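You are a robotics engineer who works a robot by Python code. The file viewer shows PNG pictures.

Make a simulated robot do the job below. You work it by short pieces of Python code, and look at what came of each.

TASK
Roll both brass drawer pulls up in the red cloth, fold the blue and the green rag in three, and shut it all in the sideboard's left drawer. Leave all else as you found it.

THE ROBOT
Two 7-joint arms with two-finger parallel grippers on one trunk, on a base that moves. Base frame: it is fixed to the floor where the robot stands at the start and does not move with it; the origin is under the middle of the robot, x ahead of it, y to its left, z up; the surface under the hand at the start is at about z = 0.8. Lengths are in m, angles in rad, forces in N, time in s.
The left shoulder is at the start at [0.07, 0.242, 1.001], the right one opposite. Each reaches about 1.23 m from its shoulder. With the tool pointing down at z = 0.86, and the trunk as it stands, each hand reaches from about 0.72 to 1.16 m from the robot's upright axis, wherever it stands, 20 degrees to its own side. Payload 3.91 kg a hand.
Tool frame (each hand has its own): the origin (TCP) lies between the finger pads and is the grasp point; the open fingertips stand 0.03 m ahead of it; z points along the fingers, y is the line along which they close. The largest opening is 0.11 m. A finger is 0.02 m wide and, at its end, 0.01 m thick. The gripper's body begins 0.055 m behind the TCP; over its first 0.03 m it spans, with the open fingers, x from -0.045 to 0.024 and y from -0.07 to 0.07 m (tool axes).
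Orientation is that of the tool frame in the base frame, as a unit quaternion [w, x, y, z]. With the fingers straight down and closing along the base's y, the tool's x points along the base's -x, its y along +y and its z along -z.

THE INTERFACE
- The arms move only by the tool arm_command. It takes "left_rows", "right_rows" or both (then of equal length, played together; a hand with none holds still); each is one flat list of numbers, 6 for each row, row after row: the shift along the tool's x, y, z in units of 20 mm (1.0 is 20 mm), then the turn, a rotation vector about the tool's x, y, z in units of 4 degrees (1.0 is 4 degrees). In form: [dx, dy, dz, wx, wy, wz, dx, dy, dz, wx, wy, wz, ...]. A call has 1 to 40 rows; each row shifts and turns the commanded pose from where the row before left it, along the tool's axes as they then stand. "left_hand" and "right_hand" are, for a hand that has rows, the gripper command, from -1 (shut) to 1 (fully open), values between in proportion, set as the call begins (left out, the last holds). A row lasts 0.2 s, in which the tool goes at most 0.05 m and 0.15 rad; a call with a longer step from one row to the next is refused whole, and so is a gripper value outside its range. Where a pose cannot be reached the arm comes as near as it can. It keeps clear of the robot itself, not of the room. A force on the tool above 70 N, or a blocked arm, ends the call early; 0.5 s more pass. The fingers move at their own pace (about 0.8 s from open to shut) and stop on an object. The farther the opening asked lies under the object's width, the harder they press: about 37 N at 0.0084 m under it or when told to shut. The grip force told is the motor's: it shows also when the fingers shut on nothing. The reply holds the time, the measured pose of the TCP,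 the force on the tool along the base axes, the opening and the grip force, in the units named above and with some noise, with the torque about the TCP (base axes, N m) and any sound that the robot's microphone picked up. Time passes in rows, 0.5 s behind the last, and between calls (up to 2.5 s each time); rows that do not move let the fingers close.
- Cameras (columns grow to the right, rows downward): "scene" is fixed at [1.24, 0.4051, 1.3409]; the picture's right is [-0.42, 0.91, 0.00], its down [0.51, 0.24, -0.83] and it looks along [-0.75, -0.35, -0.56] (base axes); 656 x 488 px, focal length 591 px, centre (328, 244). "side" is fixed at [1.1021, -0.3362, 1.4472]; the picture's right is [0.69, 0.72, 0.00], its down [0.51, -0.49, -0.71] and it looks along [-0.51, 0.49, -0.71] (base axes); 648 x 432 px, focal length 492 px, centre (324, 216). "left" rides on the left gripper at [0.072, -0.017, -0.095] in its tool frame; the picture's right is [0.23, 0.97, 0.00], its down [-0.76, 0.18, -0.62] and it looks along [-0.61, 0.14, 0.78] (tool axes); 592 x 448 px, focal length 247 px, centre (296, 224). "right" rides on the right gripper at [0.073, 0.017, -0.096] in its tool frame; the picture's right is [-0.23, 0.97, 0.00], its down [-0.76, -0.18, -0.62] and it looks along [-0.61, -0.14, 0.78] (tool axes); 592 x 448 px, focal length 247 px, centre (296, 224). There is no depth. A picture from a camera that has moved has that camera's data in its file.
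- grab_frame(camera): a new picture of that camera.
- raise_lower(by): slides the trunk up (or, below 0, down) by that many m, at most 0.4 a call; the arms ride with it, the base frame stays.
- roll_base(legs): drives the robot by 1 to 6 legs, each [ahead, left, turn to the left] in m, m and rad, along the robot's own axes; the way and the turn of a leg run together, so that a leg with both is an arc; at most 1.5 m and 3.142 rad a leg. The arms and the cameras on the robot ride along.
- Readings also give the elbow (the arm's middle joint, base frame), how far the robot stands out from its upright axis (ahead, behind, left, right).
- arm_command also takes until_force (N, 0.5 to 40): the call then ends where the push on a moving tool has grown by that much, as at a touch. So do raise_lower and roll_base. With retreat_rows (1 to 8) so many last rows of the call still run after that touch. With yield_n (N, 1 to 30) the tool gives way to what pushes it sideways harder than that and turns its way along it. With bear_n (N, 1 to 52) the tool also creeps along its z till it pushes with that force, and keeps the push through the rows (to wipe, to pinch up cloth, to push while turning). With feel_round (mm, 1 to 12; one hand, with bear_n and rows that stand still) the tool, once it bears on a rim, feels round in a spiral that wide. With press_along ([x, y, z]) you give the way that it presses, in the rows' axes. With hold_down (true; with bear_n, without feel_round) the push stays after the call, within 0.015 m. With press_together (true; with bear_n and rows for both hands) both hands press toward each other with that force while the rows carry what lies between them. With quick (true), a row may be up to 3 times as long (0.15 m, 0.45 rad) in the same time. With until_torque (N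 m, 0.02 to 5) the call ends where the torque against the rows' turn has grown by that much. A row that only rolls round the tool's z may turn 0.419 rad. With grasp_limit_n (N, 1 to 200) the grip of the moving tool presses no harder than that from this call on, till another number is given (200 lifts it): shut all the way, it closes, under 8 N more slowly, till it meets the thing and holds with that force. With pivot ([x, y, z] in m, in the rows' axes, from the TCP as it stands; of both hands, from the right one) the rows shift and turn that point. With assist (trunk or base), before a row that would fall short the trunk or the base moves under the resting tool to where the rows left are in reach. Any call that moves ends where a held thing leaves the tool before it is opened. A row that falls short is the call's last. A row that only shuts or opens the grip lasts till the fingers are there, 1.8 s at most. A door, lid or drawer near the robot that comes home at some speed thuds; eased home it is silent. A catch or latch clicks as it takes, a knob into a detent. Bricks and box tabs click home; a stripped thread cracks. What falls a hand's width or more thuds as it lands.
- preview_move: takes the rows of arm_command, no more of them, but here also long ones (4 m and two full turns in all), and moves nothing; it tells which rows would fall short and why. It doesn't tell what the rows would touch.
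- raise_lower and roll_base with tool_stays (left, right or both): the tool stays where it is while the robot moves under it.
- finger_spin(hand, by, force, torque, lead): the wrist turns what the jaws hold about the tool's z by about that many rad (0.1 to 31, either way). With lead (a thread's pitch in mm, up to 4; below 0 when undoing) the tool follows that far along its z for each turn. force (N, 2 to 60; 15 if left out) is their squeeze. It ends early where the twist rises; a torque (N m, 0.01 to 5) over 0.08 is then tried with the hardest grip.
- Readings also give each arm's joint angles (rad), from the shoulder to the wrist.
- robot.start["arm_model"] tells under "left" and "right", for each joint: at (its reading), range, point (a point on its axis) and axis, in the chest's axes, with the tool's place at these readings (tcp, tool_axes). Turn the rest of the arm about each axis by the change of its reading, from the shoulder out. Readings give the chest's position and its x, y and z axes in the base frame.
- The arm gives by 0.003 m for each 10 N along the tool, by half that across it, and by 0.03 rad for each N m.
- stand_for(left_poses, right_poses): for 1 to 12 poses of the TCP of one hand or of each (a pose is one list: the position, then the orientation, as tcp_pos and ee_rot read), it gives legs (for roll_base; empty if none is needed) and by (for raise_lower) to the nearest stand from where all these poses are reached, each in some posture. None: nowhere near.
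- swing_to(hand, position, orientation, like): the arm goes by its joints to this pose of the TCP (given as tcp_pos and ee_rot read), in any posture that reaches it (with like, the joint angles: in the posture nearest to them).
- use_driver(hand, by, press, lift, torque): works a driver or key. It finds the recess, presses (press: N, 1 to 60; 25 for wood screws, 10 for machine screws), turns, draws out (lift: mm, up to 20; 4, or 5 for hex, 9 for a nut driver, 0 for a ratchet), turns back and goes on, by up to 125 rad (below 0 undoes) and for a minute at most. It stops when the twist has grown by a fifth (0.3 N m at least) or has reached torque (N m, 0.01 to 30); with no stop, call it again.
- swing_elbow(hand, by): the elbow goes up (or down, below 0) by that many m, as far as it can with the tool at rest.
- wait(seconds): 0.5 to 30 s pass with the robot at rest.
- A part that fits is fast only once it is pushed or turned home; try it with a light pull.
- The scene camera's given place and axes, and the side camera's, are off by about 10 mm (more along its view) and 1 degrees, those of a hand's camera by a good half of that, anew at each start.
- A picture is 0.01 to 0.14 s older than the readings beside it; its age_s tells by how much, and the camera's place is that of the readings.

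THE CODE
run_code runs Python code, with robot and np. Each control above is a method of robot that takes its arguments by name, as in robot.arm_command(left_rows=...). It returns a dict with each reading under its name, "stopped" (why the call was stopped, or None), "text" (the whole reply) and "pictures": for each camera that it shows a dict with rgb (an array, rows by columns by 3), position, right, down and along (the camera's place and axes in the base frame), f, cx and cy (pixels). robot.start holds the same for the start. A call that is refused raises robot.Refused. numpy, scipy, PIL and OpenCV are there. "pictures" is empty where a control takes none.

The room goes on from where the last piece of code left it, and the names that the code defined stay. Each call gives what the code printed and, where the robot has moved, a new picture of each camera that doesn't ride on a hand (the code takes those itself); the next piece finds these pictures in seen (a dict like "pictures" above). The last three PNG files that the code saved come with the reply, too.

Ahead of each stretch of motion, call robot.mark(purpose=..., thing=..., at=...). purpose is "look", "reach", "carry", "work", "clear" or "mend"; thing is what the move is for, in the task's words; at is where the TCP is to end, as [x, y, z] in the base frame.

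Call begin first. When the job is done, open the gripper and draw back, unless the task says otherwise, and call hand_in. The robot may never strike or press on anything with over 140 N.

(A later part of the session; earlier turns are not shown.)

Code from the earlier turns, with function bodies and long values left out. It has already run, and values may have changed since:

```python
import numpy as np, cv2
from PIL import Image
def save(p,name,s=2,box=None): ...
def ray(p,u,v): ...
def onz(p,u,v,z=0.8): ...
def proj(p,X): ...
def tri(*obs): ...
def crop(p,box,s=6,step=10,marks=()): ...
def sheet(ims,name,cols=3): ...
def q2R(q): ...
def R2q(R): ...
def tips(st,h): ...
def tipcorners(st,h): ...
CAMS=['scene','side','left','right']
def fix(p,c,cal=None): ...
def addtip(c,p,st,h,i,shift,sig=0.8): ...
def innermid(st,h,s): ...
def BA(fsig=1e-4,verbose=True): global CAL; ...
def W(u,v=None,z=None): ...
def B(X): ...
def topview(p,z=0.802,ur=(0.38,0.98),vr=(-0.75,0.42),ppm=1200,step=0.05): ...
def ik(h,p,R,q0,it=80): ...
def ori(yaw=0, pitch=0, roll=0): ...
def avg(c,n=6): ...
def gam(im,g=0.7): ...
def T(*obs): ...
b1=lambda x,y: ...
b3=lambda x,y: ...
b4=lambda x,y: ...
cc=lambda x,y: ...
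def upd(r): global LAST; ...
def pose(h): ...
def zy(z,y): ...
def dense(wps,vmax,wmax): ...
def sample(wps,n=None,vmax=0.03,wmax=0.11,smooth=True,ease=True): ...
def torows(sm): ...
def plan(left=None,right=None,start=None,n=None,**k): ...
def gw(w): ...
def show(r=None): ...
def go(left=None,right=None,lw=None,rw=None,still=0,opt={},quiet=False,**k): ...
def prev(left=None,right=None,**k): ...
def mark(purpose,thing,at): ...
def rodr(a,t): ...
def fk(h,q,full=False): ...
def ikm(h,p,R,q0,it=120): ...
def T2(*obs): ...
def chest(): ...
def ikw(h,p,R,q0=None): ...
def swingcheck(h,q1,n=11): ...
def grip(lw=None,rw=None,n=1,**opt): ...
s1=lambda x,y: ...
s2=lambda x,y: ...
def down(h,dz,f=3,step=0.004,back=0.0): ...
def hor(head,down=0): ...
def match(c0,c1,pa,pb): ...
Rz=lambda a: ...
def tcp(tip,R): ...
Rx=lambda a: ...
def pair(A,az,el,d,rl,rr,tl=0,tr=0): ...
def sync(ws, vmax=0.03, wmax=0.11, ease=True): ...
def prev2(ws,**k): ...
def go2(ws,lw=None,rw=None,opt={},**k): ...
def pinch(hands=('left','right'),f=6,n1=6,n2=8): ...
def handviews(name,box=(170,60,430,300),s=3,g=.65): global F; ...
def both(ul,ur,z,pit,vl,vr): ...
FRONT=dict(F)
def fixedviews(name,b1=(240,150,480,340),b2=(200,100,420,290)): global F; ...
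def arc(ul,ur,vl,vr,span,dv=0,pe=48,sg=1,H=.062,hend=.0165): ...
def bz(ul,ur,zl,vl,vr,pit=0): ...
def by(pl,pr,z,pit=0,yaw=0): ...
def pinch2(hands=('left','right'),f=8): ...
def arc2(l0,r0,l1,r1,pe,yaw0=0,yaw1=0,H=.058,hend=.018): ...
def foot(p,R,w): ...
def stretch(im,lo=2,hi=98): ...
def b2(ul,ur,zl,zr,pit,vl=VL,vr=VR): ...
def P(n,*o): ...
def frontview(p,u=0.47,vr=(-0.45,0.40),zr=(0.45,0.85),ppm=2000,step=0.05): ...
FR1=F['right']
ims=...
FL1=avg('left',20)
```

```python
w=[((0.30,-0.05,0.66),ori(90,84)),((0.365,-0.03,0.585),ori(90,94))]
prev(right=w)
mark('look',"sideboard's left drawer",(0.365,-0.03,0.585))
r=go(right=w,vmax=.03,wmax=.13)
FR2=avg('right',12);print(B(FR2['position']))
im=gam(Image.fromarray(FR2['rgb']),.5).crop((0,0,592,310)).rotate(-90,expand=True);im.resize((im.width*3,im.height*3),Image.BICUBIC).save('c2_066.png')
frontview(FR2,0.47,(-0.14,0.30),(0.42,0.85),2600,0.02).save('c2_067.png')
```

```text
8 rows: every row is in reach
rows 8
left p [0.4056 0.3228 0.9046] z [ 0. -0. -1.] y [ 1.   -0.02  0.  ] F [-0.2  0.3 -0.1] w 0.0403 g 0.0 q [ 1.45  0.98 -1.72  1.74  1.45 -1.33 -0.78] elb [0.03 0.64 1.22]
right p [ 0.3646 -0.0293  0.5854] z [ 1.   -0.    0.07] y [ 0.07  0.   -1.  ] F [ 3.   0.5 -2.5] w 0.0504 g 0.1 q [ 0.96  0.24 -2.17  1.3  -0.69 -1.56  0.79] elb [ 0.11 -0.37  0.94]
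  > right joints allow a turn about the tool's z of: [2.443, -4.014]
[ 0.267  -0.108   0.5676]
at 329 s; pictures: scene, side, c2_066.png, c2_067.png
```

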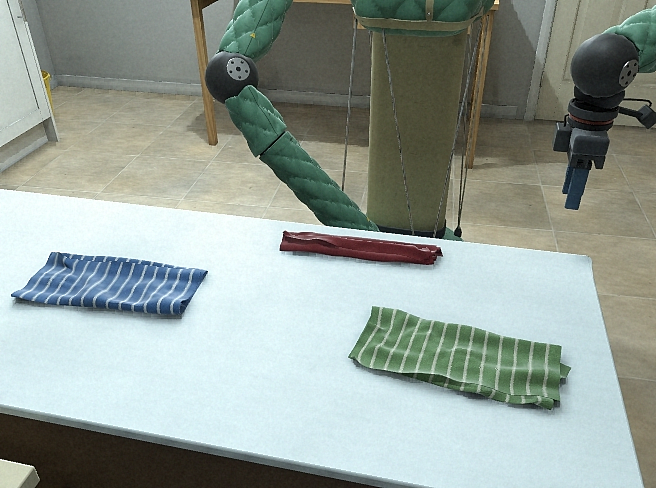

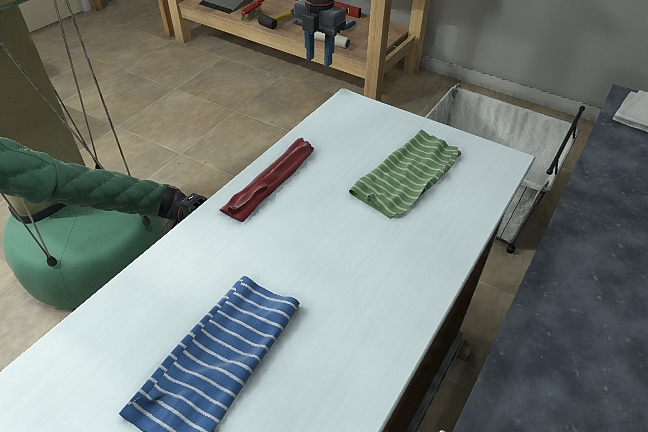

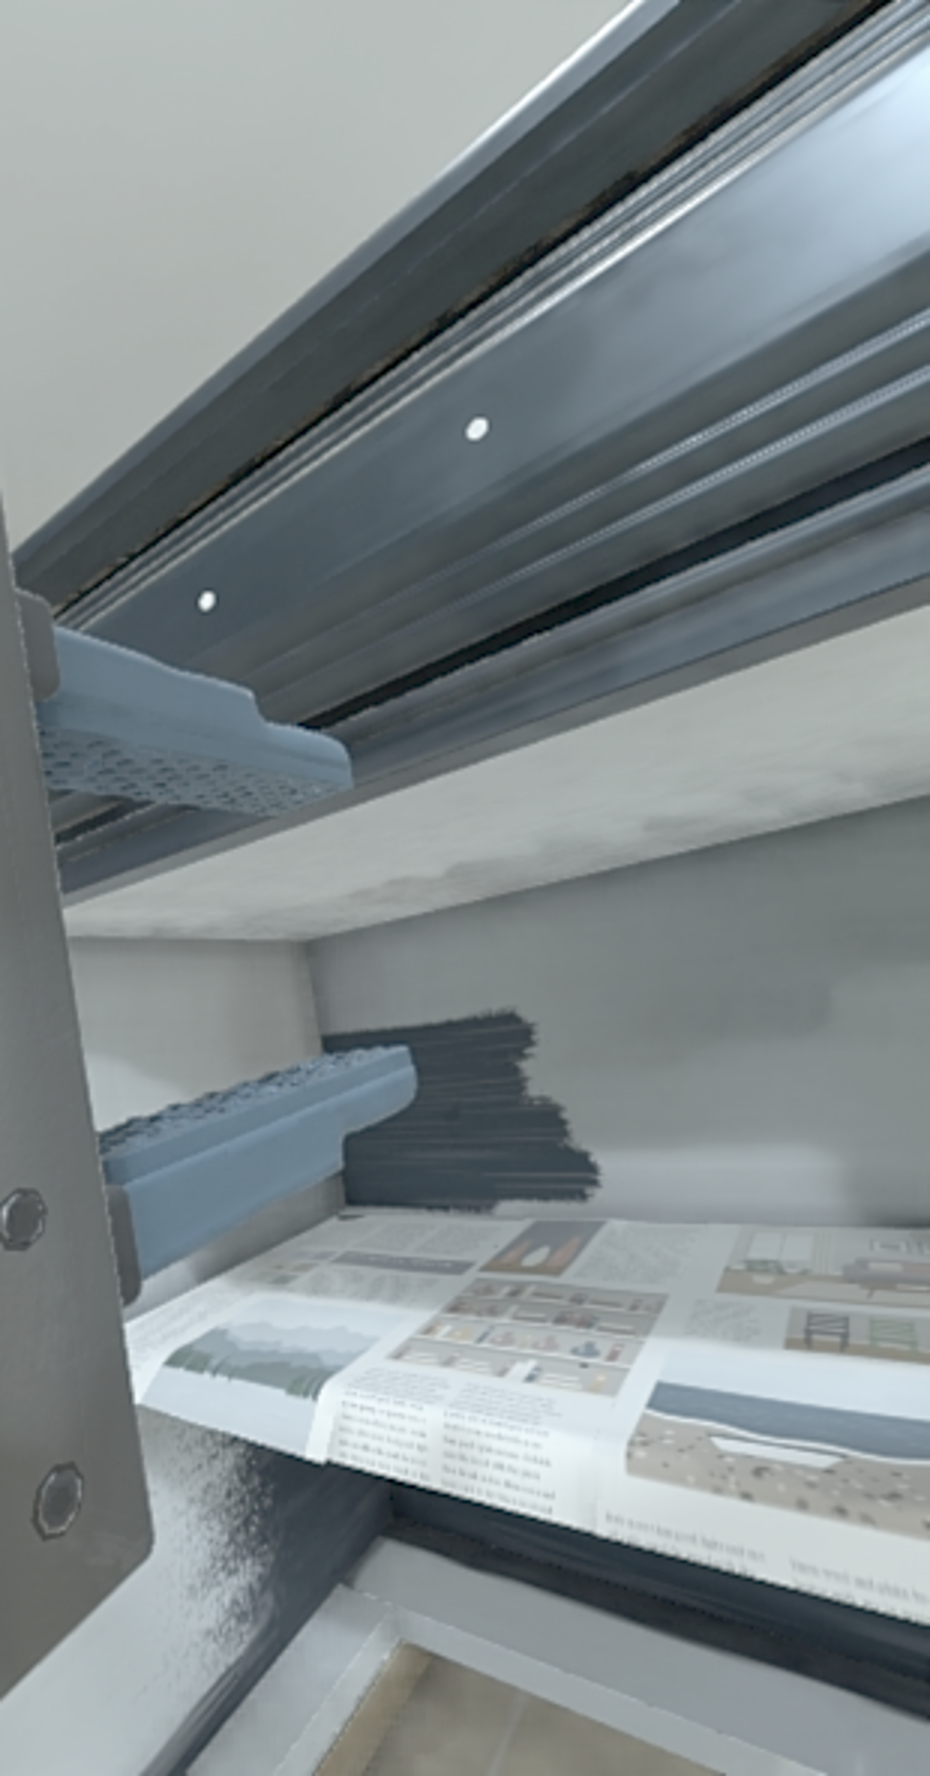

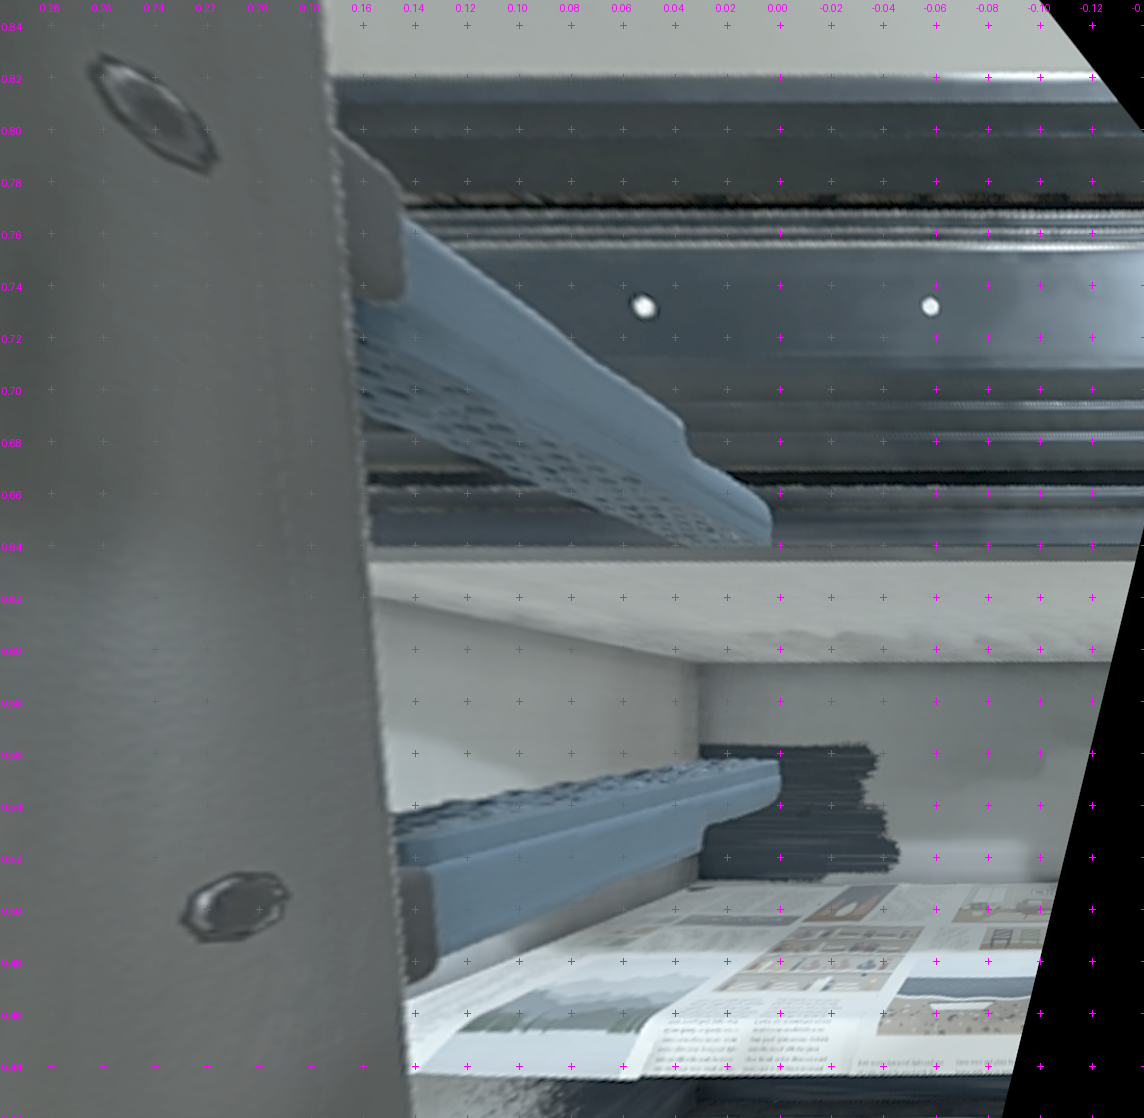

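```python
mark('reach',"sideboard's left drawer",(0.44,-0.012,0.7145))
RH=ori(90,90)
r=go(right=[((0.38,-0.018,0.67),ori(90,91)),((0.40,-0.012,0.7145),RH)],rw=0.103,vmax=.03)
FR3=avg('right',12);print(B(FR3['position']))
frontview(FR3,0.46,(-0.10,0.12),(0.62,0.82),6000,0.01).save('c2_068.png')
im=gam(Image.fromarray(FR3['rgb']),.5).crop((150,40,450,300)).rotate(-90,expand=True);im.resize((im.width*4,im.height*4),Image.BICUBIC).save('c2_069.png')
```

```text
rows 6
left p [0.4059 0.323  0.9045] z [ 0. -0. -1.] y [ 1.   -0.02  0.  ] F [-0.3  0.4 -0.3] w 0.0403 g 0.0 q [ 1.45  0.98 -1.72  1.74  1.45 -1.33 -0.78] elb [0.03 0.64 1.22]
right p [ 0.3992 -0.0114  0.7145] z [ 1.   -0.    0.01] y [ 0.01 -0.   -1.  ] F [ 2.8  0.6 -2.4] w 0.1032 g 0.1 q [ 1.13  0.31 -2.11  1.55 -0.56 -1.54  0.63] elb [ 0.15 -0.41  1.03]
  > right joints allow a turn about the tool's z of: [2.793, -3.84]
[ 0.3005 -0.0901  0.7023]
at 331 s; pictures: scene, side, c2_068.png, c2_069.png
```

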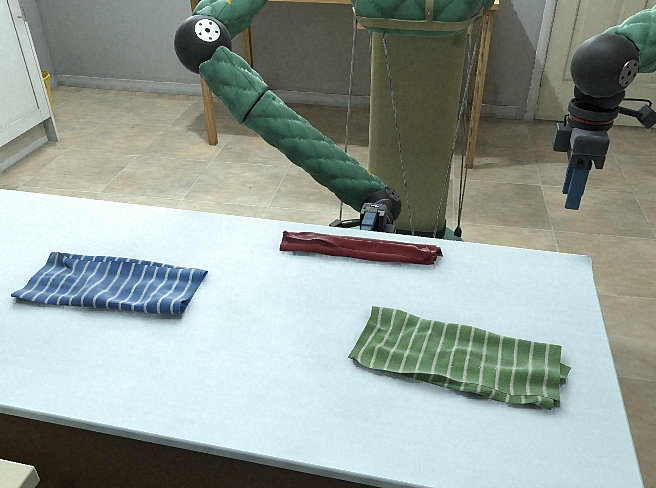

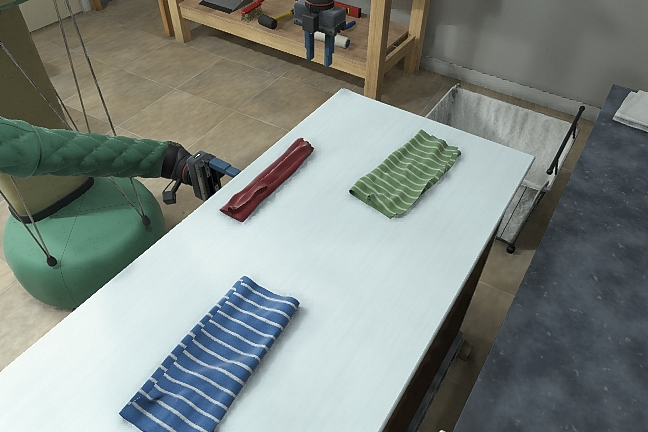

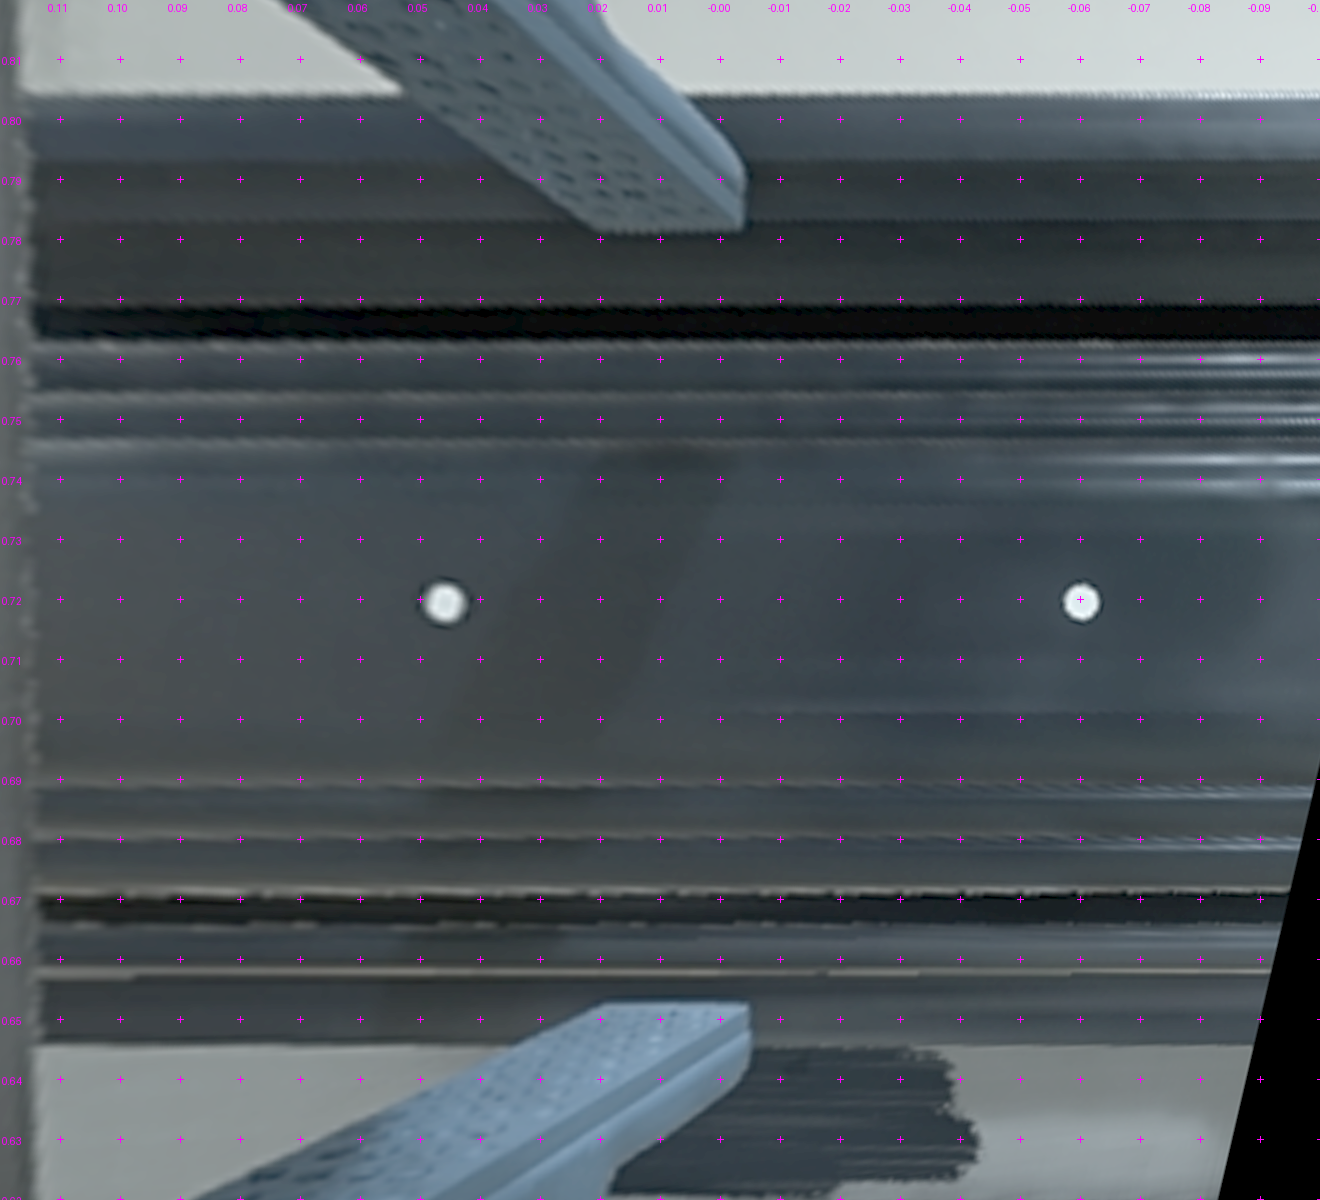

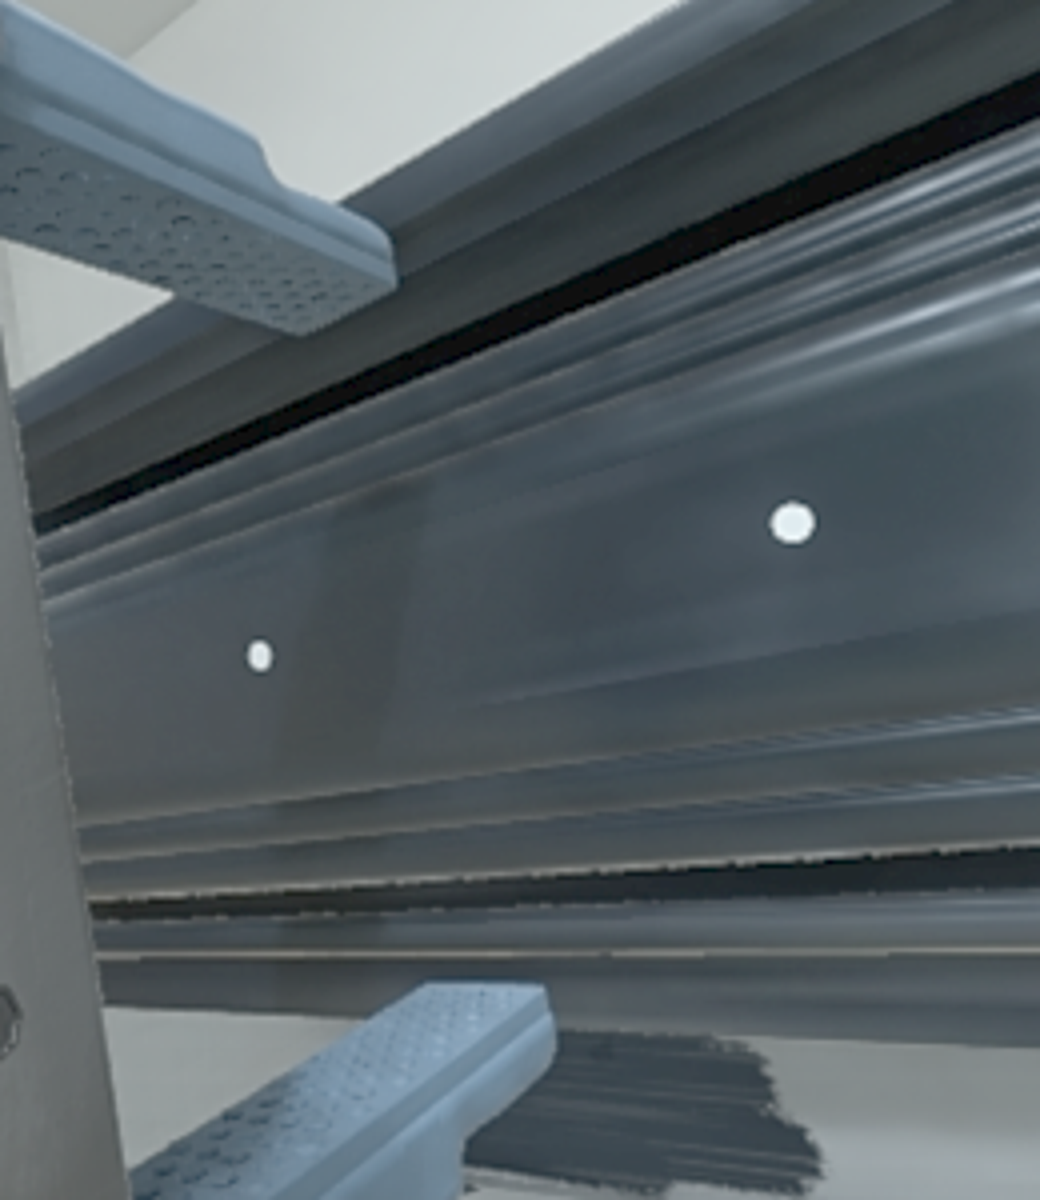

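```python
def ray(c,up,z): return np.array(c),np.array([up,z])-np.array(c)
def inter(*rs):
    A=[];b=[]
    for o,d in rs:
        n=np.array([-d[1],d[0]]);n/=np.linalg.norm(n);A.append(n);b.append(n@o)
    x=np.linalg.lstsq(np.array(A),np.array(b),rcond=None)[0];return x.round(4),np.abs(np.array(A)@x-b).max().round(4)
c1,c2,c3=[tuple(B(p['position'])[[0,2]]) for p in(FR1,FR2,FR3)]
for n,a,b,c in[('top edge',.799,.822,.804),('t2',.785,.81,.7933),('t3',.777,.798,.783),('black start',.768,.774,.769),('drawer top',.763,.770,.763),('step2 top',.753,.762,.7545),('step1 top',.742,.756,.7463),('hole',.7135,.732,.7195),('flat end',.697,.709,.701),('step1 bot',.684,.695,.689),('step2 bot',.675,.683,.6805),('drawer bot',.666,.669,.671),('rail top',.662,.663,.666),('rail',.654,.654,.658),('rail bot',.641,.640,.6455)]:
    print(n,inter(ray(c1,.47,a),ray(c2,.47,b),ray(c3,.46,c)),inter(ray(c2,.47,b),ray(c3,.46,c))[0])
```

```text
top edge (array([0.4505, 0.7977]), np.float64(0.0002)) [0.4511 0.7983]
t2 (array([0.4481, 0.7851]), np.float64(0.0012)) [0.4524 0.7889]
t3 (array([0.4512, 0.7775]), np.float64(0.0009)) [0.4542 0.7801]
black start (array([0.4639, 0.769 ]), np.float64(0.0015)) [0.4686 0.7726]
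drawer top (array([0.4632, 0.7636]), np.float64(0.0006)) [0.4648 0.7648]
step2 top (array([0.4612, 0.7541]), np.float64(0.0007)) [0.4633 0.7556]
step1 top (array([0.4565, 0.7442]), np.float64(0.0011)) [0.4594 0.7461]
hole (array([0.4519, 0.7178]), np.float64(0.0008)) [0.4537 0.7188]
flat end (array([0.4576, 0.7005]), np.float64(0.0005)) [0.4585 0.701 ]
step1 bot (array([0.4586, 0.6882]), np.float64(0.0009)) [0.4604 0.689 ]
step2 bot (array([0.462 , 0.6788]), np.float64(0.0014)) [0.4645 0.6799]
drawer bot (array([0.4676, 0.6681]), np.float64(0.0014)) [0.4701 0.669 ]
rail top (array([0.4695, 0.663 ]), np.float64(0.0009)) [0.471  0.6635]
rail (array([0.4706, 0.6544]), np.float64(0.0007)) [0.4717 0.6547]
rail bot (array([0.4719, 0.6407]), np.float64(0.0005)) [0.4727 0.641 ]
at 331 s; pictures: none, as the robot has not moved
```

```python
mark('reach',"sideboard's left drawer",(0.434,-0.012,0.717))
r=go(right=[((0.414,-0.012,0.717),RH)],rw=0.083,vmax=.015,still=1,quiet=True)
p,R=pose('right');d=R.T@np.array([0.003,0,0])/0.02
r=upd(robot.arm_command(right_rows=[float(x) for x in (list(d)+[0,0,0])*9],until_force=4));show(r)
P4=avg('right',6)
im=gam(Image.fromarray(P4['rgb']),.5).crop((180,100,430,280)).rotate(-90,expand=True);im.resize((im.width*5,im.height*5),Image.BICUBIC).save('c2_070.png')
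```

```text
STOPPED stopped in row 7 (right hand): the force on the tool changed by as much as was asked; the commanded pose now lies on the row's line, as far along as the tool got
left p [0.4059 0.323  0.9042] z [-0. -0. -1.] y [ 1.   -0.02 -0.  ] F [-0.3  0.4 -0.1] w 0.0403 g 0.1 q [ 1.45  0.98 -1.72  1.74  1.45 -1.33 -0.78] elb [0.03 0.64 1.22]
right p [ 0.4303 -0.0117  0.7169] z [ 1. -0. -0.] y [-0.    0.01 -1.  ] F [ 3.1  0.9 -2. ] w 0.0833 g 0.0 q [ 1.13  0.3  -2.08  1.5  -0.55 -1.48  0.63] elb [ 0.15 -0.4   1.03]
  > right joints allow a turn about the tool's z of: [2.793, -4.014]
  > stopped in row 7 (right hand): the force on the tool changed by as much as was asked; the commanded pose now lies on the row's line, as far along as the tool got
at 334 s; pictures: scene, side, c2_070.png
```

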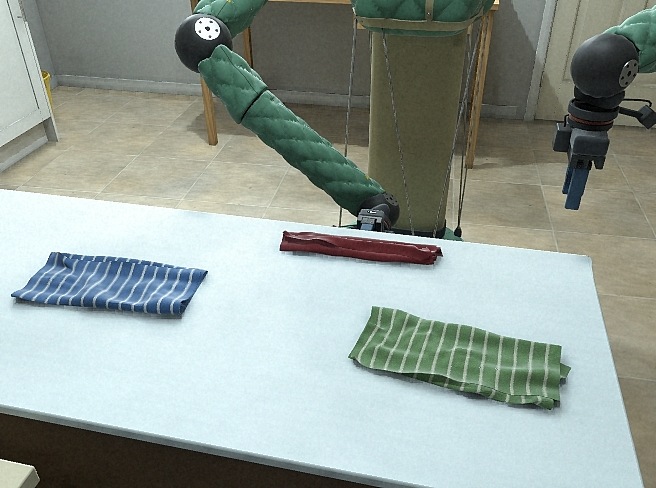

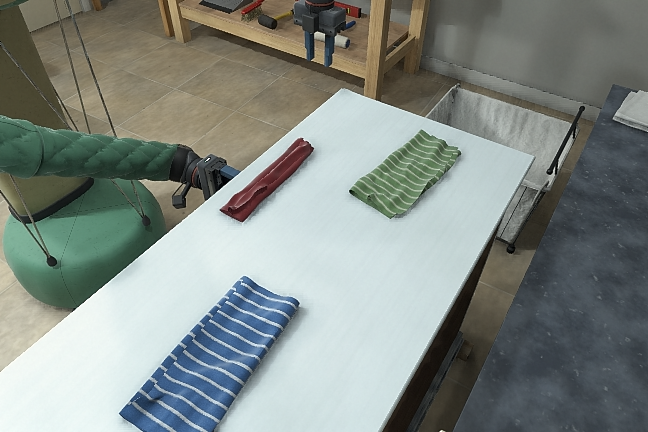

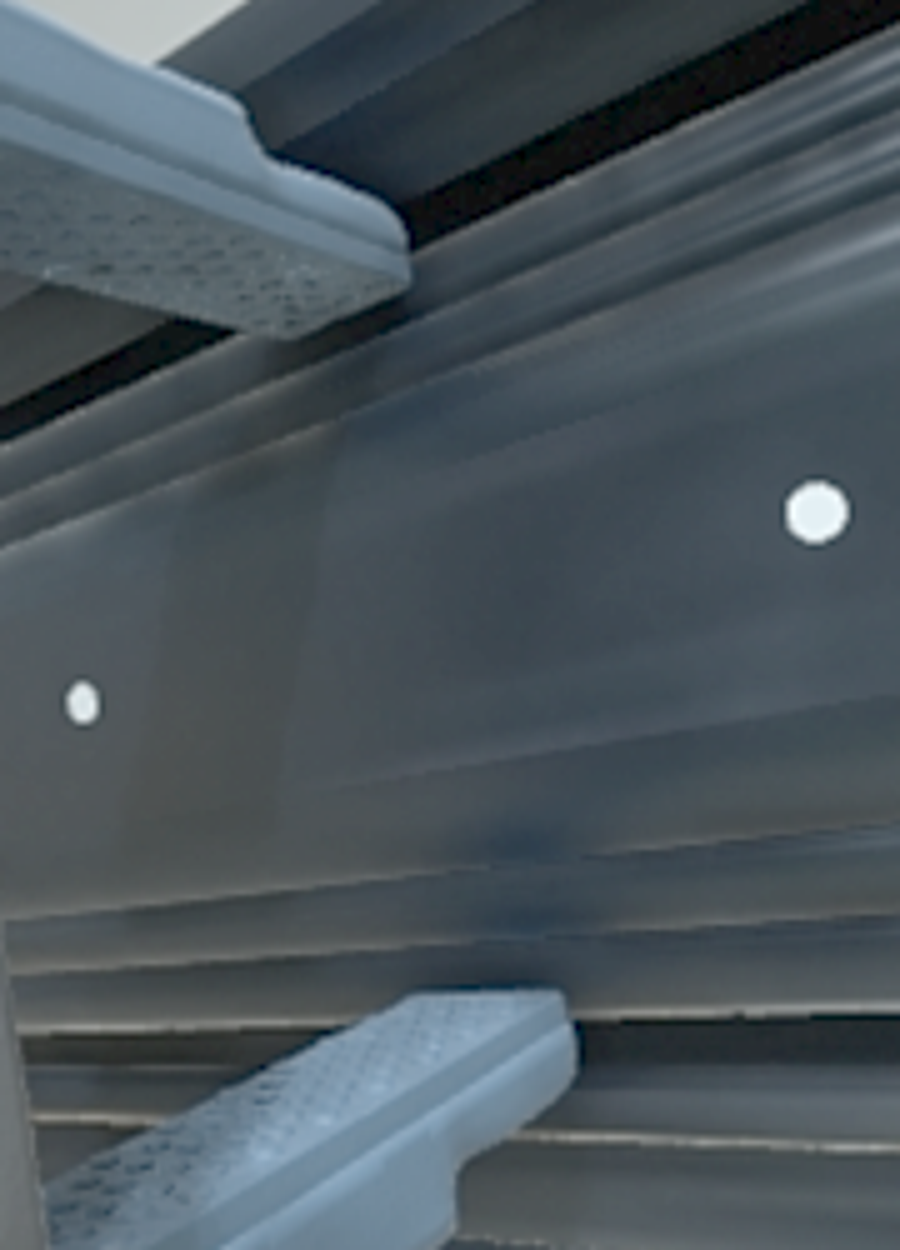

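```python
mark('work',"sideboard's left drawer",(0.432,-0.012,0.717))
r=upd(robot.arm_command(right_rows=[0.]*6*3,bear_n=7));show(r)
r=upd(robot.arm_command(right_rows=[0.]*6*5,right_hand=gw(0.04),bear_n=7,grasp_limit_n=200));show(r)
P5=avg('right',6)
im=gam(Image.fromarray(P5['rgb']),.5).crop((180,100,430,280)).rotate(-90,expand=True);im.resize((im.width*5,im.height*5),Image.BICUBIC).save('c2_071.png')
```

```text
left p [0.4052 0.3229 0.9051] z [ 0. -0. -1.] y [ 1.   -0.02  0.  ] F [-0.3  0.5  0. ] w 0.0403 g 0.2 q [ 1.44  0.98 -1.72  1.74  1.45 -1.33 -0.79] elb [0.03 0.64 1.22]
right p [ 0.4303 -0.0114  0.717 ] z [ 1.  0. -0.] y [-0.  0. -1.] F [-9.1 -1.4  1.5] w 0.0833 g 0.1 q [ 1.13  0.3  -2.08  1.5  -0.55 -1.47  0.63] elb [ 0.15 -0.4   1.03]
  > right joints allow a turn about the tool's z of: [2.793, -4.014]
left p [0.4057 0.3229 0.9046] z [ 0. -0. -1.] y [ 1.   -0.02  0.  ] F [-0.3  0.2  0.2] w 0.0403 g 0.0 q [ 1.44  0.98 -1.72  1.74  1.45 -1.33 -0.79] elb [0.03 0.64 1.22]
right p [ 0.4304 -0.0113  0.7182] z [ 1.  0. -0.] y [-0.  0. -1.] F [-6.4 -3.1  5.2] w 0.0711 g 36.7 q [ 1.13  0.3  -2.08  1.5  -0.55 -1.47  0.63] elb [ 0.15 -0.4   1.03]
  > right joints allow a turn about the tool's z of: [2.793, -4.014]
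at 336 s; pictures: scene, side, c2_071.png
```

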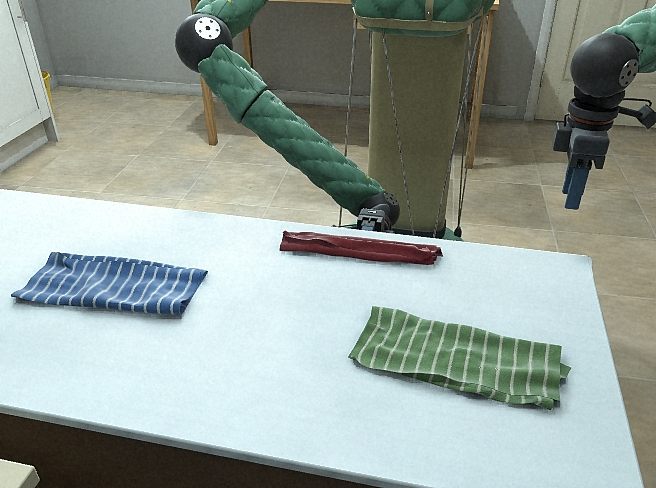

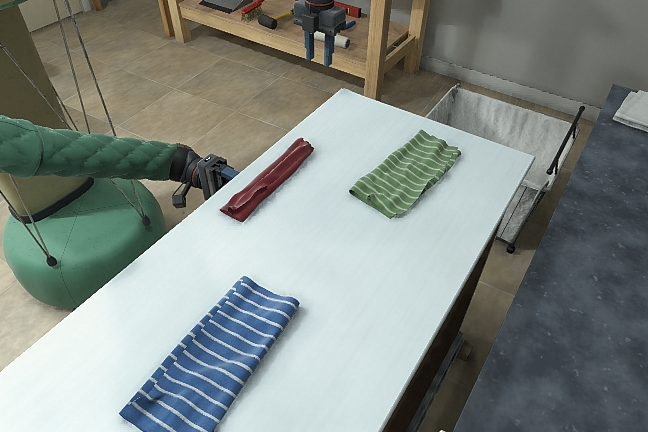

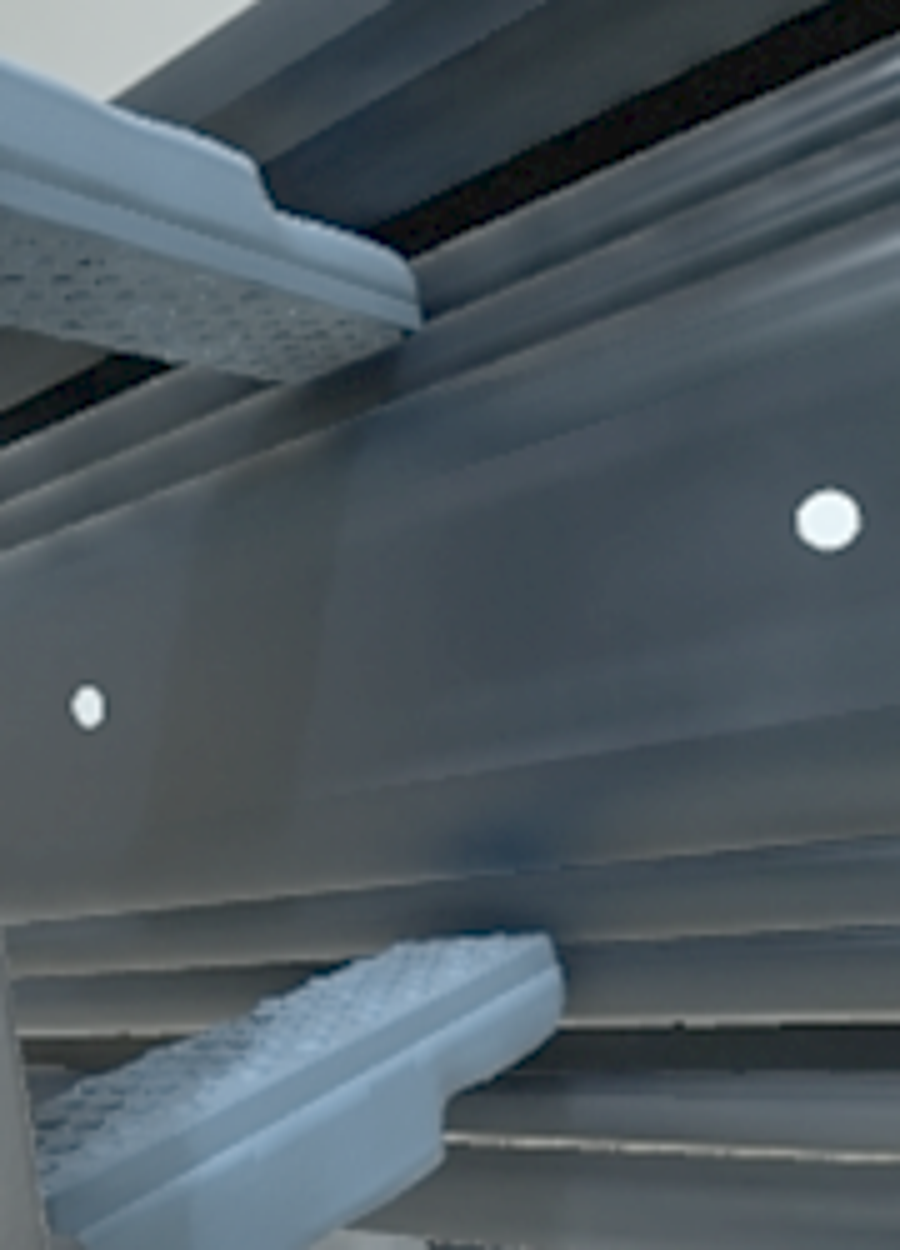

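```python
mark('work',"sideboard's left drawer",(0.13,-0.012,0.718))
def pull(du,n,**o):
    p,R=pose('right');d=R.T@np.array([du/n,0,0])/0.02
    r=upd(robot.arm_command(right_rows=[float(x) for x in (list(d)+[0,0,0])*n],**o));show(r);return r
r=pull(-0.024,8,until_force=38)
P6=avg('right',6)
im=gam(Image.fromarray(P6['rgb']),.5).crop((180,100,430,280)).rotate(-90,expand=True);im.resize((im.width*4,im.height*4),Image.BICUBIC).save('c2_072.png')
```

```text
left p [0.4058 0.323  0.9046] z [ 0. -0. -1.] y [ 1.   -0.02  0.  ] F [-0.2  0.2 -0.1] w 0.0403 g 0.1 q [ 1.45  0.98 -1.72  1.75  1.45 -1.33 -0.78] elb [0.03 0.64 1.22]
right p [ 0.4134 -0.0116  0.7181] z [ 1.  0. -0.] y [-0.  0. -1.] F [12.4  2.9 -2. ] w 0.0711 g 37.0 q [ 1.12  0.32 -2.08  1.54 -0.56 -1.5   0.61] elb [ 0.15 -0.41  1.02]
  > right joints allow a turn about the tool's z of: [2.793, -4.014]
at 338 s; pictures: scene, side, c2_072.png
```

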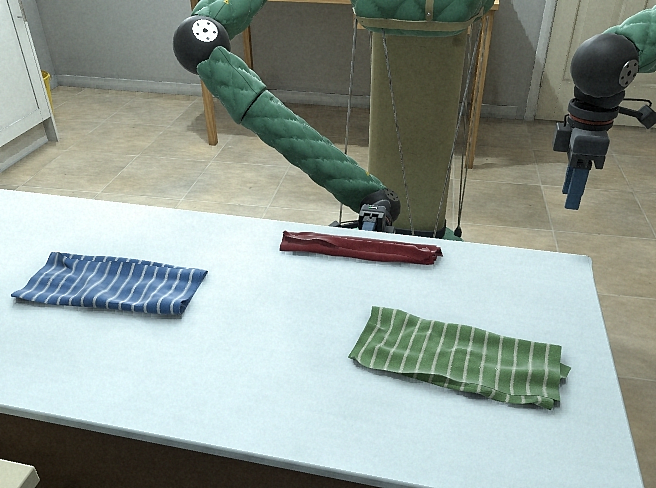

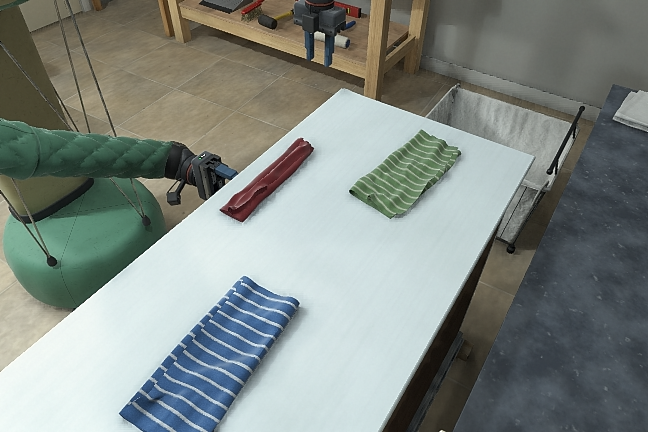

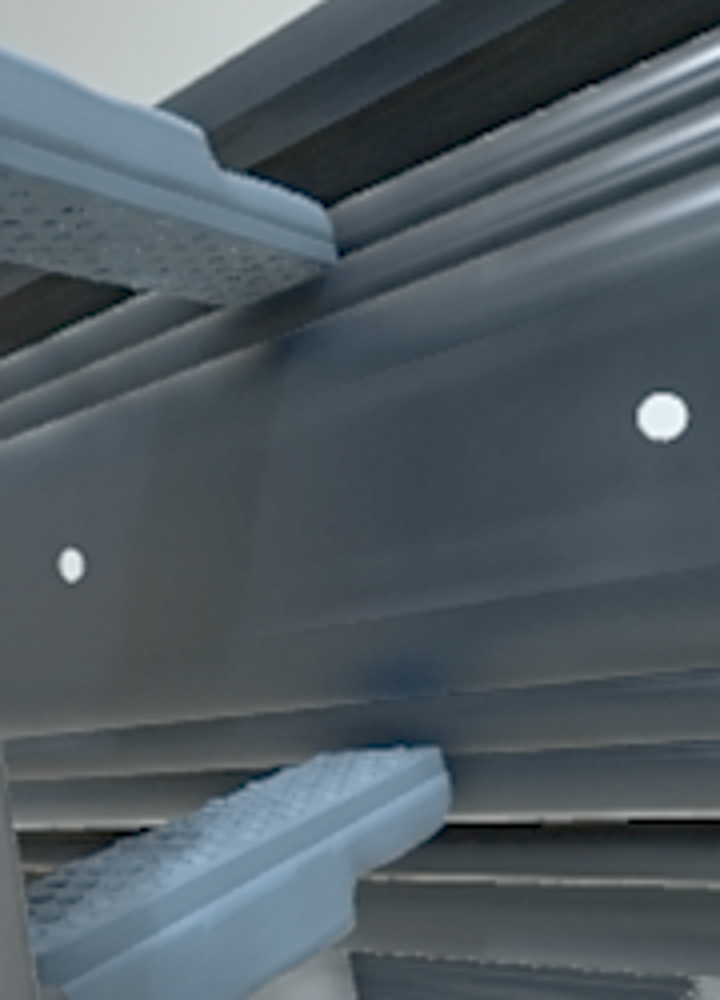

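```python
p,R=pose('right')
w=[((0.21,-0.0116,0.718),R)]
prev(right=[((0.11,-0.0116,0.718),R)],vmax=.014)
r=go(right=w,vmax=.012)
F={c:avg(c,3) for c in CAMS}
sheet([gam(crop(F['left'],(60,60,400,300),2.6,20),.6),gam(crop(F['side'],(60,60,360,300),2.6,20),.6)],'c2_073.png',2)
```

```text
25 rows: every row is in reach
rows 19
left p [0.4057 0.323  0.9044] z [ 0. -0. -1.] y [ 1.   -0.02  0.  ] F [-0.3  0.5  0. ] w 0.0403 g 0.1 q [ 1.44  0.98 -1.72  1.74  1.45 -1.33 -0.79] elb [0.03 0.64 1.22]
right p [ 0.2098 -0.012   0.7179] z [ 1.  0. -0.] y [-0.  0. -1.] F [12.   1.5 -3.4] w 0.0711 g 37.0 q [ 0.89  0.43 -2.01  1.86 -0.81 -1.73  0.4 ] elb [ 0.07 -0.46  0.94]
  > right joints allow a turn about the tool's z of: [2.967, -3.84]
at 342 s; pictures: scene, side, c2_073.png
```

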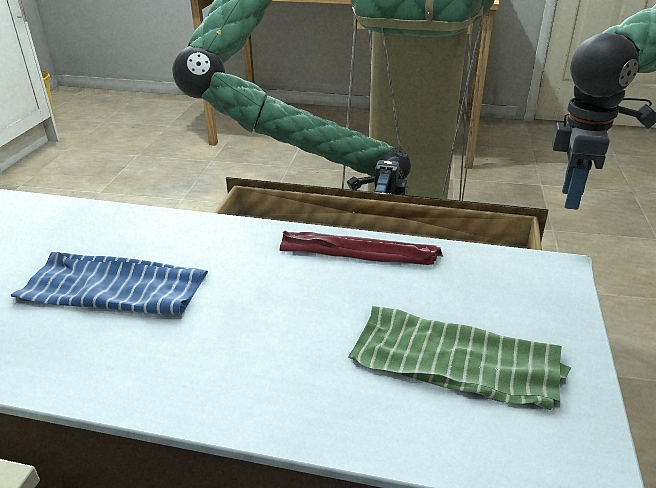

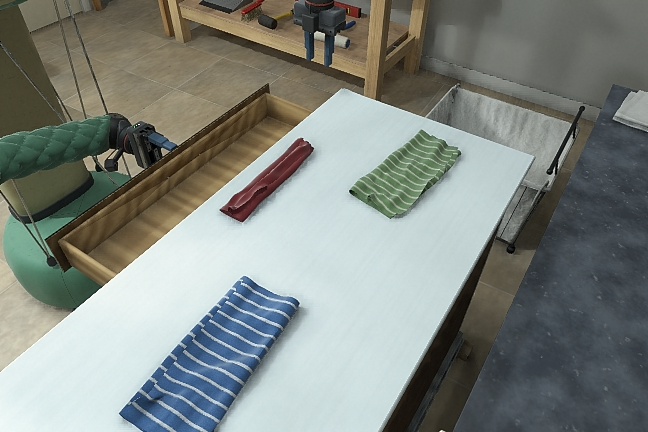

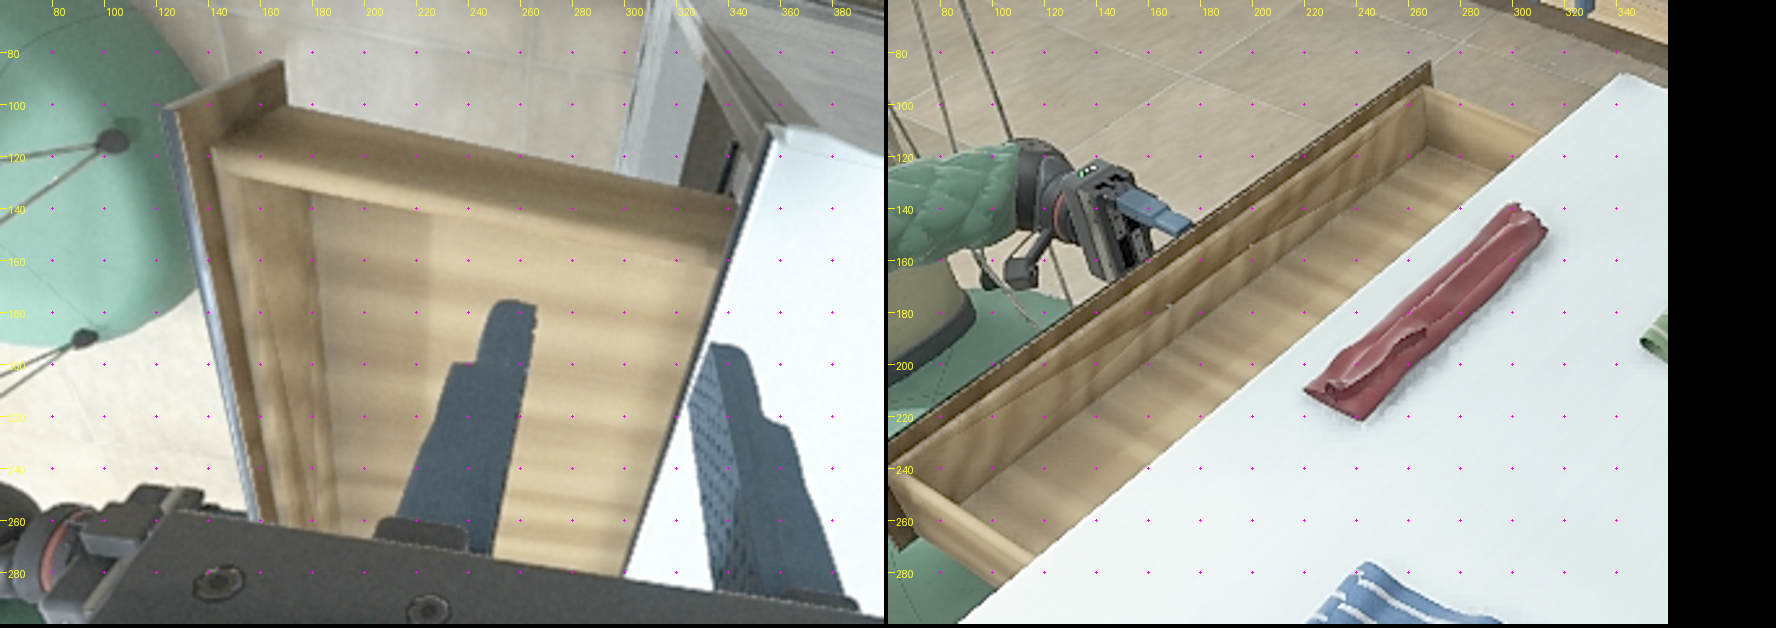

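```python
F={c:avg(c,6) for c in CAMS}
sheet([gam(crop(F['left'],(115,75,215,175),5,10),.7),gam(crop(F['side'],(240,75,320,155),6.2,10),.7),gam(crop(F['side'],(40,215,130,295),6,10),.7),gam(crop(F['scene'],(500,190,570,260),7,10),.6),gam(crop(F['scene'],(205,165,275,235),7,10),.6)],'c2_074.png',3)
```

```text
at 342 s; pictures: c2_074.png
```

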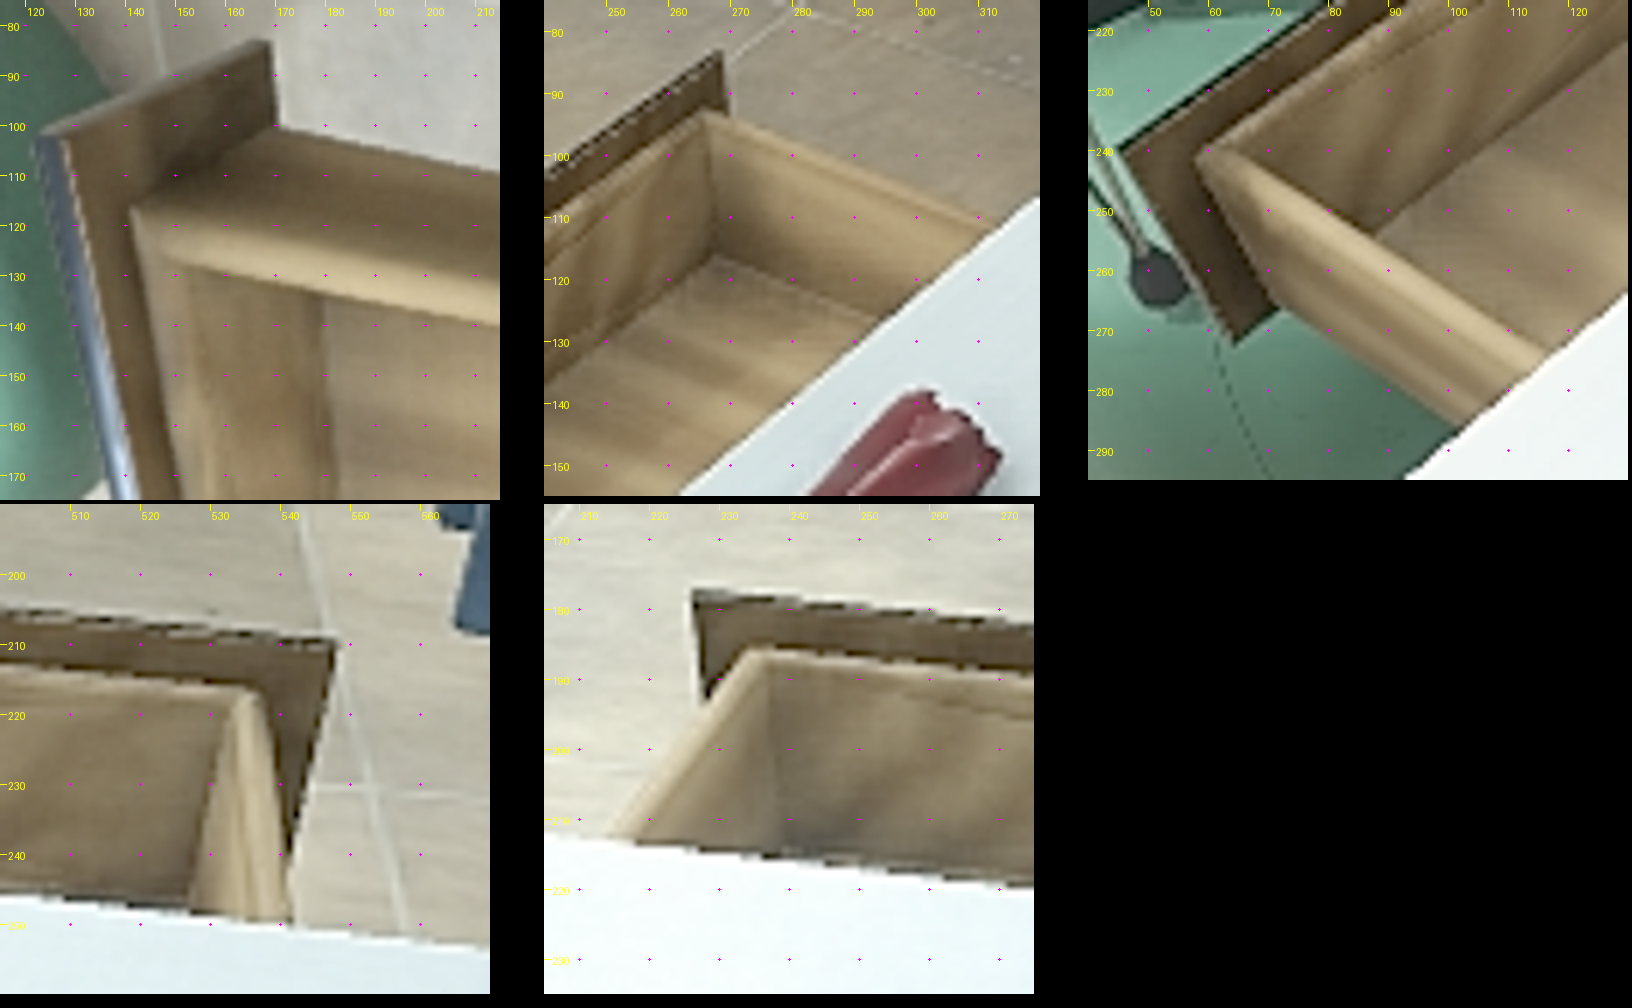

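```python
P('front top L',('left',127,103),('side',268.5,84),('scene',548,210.5))
P('front top R',('side',45.5,240),('scene',226,178.5))
P('rim inner L',('left',151,128),('side',266,95),('scene',533,218))
P('rim inner R',('side',64,240.5),('scene',237,188))
for z in(0.675,0.68,0.685): print(z,B(onz(F['side'],267.5,116.5,z)),B(onz(F['left'],180.5,150,z)),B(onz(F['side'],88,253,z)))
```

```text
Traceback (most recent call last):
  File "code118", line 2, in P
    X,e=T(*o);print(n,X.round(4),np.round(max(e),4))
        ~^^^^
  File "code11", line 3, in T
    X,e=tri(*[(F[c],u,v) for c,u,v in obs]);return B(X),e
        ~~~^^^^^^^^^^^^^^^^^^^^^^^^^^^^^^^^
  File "code3", line 13, in tri
    o,d=ray(p,u,v);M=np.eye(3)-np.outer(d,d);A+=M;b+=M@o;R.append((M,o))
        ~~~^^^^^^^
  File "code132", line 1, in ray
    def ray(c,up,z): return np.array(c),np.array([up,z])-np.array(c)
                                        ~~~~~~~~~~~~~~~~^~~~~~~~~~~~
TypeError: unsupported operand type(s) for -: 'int' and 'dict'
at 342 s; pictures: none, as the robot has not moved
```

```python
def ray(p,u,v):
    d=np.array(p['along'])+np.array(p['right'])*(u-p['cx'])/p['f']+np.array(p['down'])*(v-p['cy'])/p['f']
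    return np.array(p['position'],float),d/np.linalg.norm(d)
X=W((0.7,0.1,0.8));print(B(onz(F['scene'],*proj(F['scene'],X),0.8)))
P('front top L',('left',127,103),('side',268.5,84),('scene',548,210.5))
P('front top R',('side',45.5,240),('scene',226,178.5))
P('rim inner L',('left',151,128),('side',266,95),('scene',533,218))
P('rim inner R',('side',64,240.5),('scene',237,188))
for z in(0.675,0.68,0.685): print(z,B(onz(F['side'],267.5,116.5,z)),B(onz(F['left'],180.5,150,z)),B(onz(F['side'],88,253,z)))
```

```text
[0.7 0.1 0.8]
front top L [0.2485 0.3213 0.7633] 0.0009
front top R [ 0.2514 -0.3436  0.7647] 0.001
rim inner L [0.2585 0.2955 0.7477] 0.0015
rim inner R [ 0.2591 -0.3182  0.7468] 0.0006
0.675 [0.2542 0.3012 0.675 ] [0.2565 0.2416 0.675 ] [ 0.2529 -0.2871  0.675 ]
0.68 [0.259  0.2955 0.68  ] [0.2585 0.2441 0.68  ] [ 0.2577 -0.2889  0.68  ]
0.685 [0.2638 0.2899 0.685 ] [0.2605 0.2465 0.685 ] [ 0.2625 -0.2908  0.685 ]
at 342 s; pictures: none, as the robot has not moved
```

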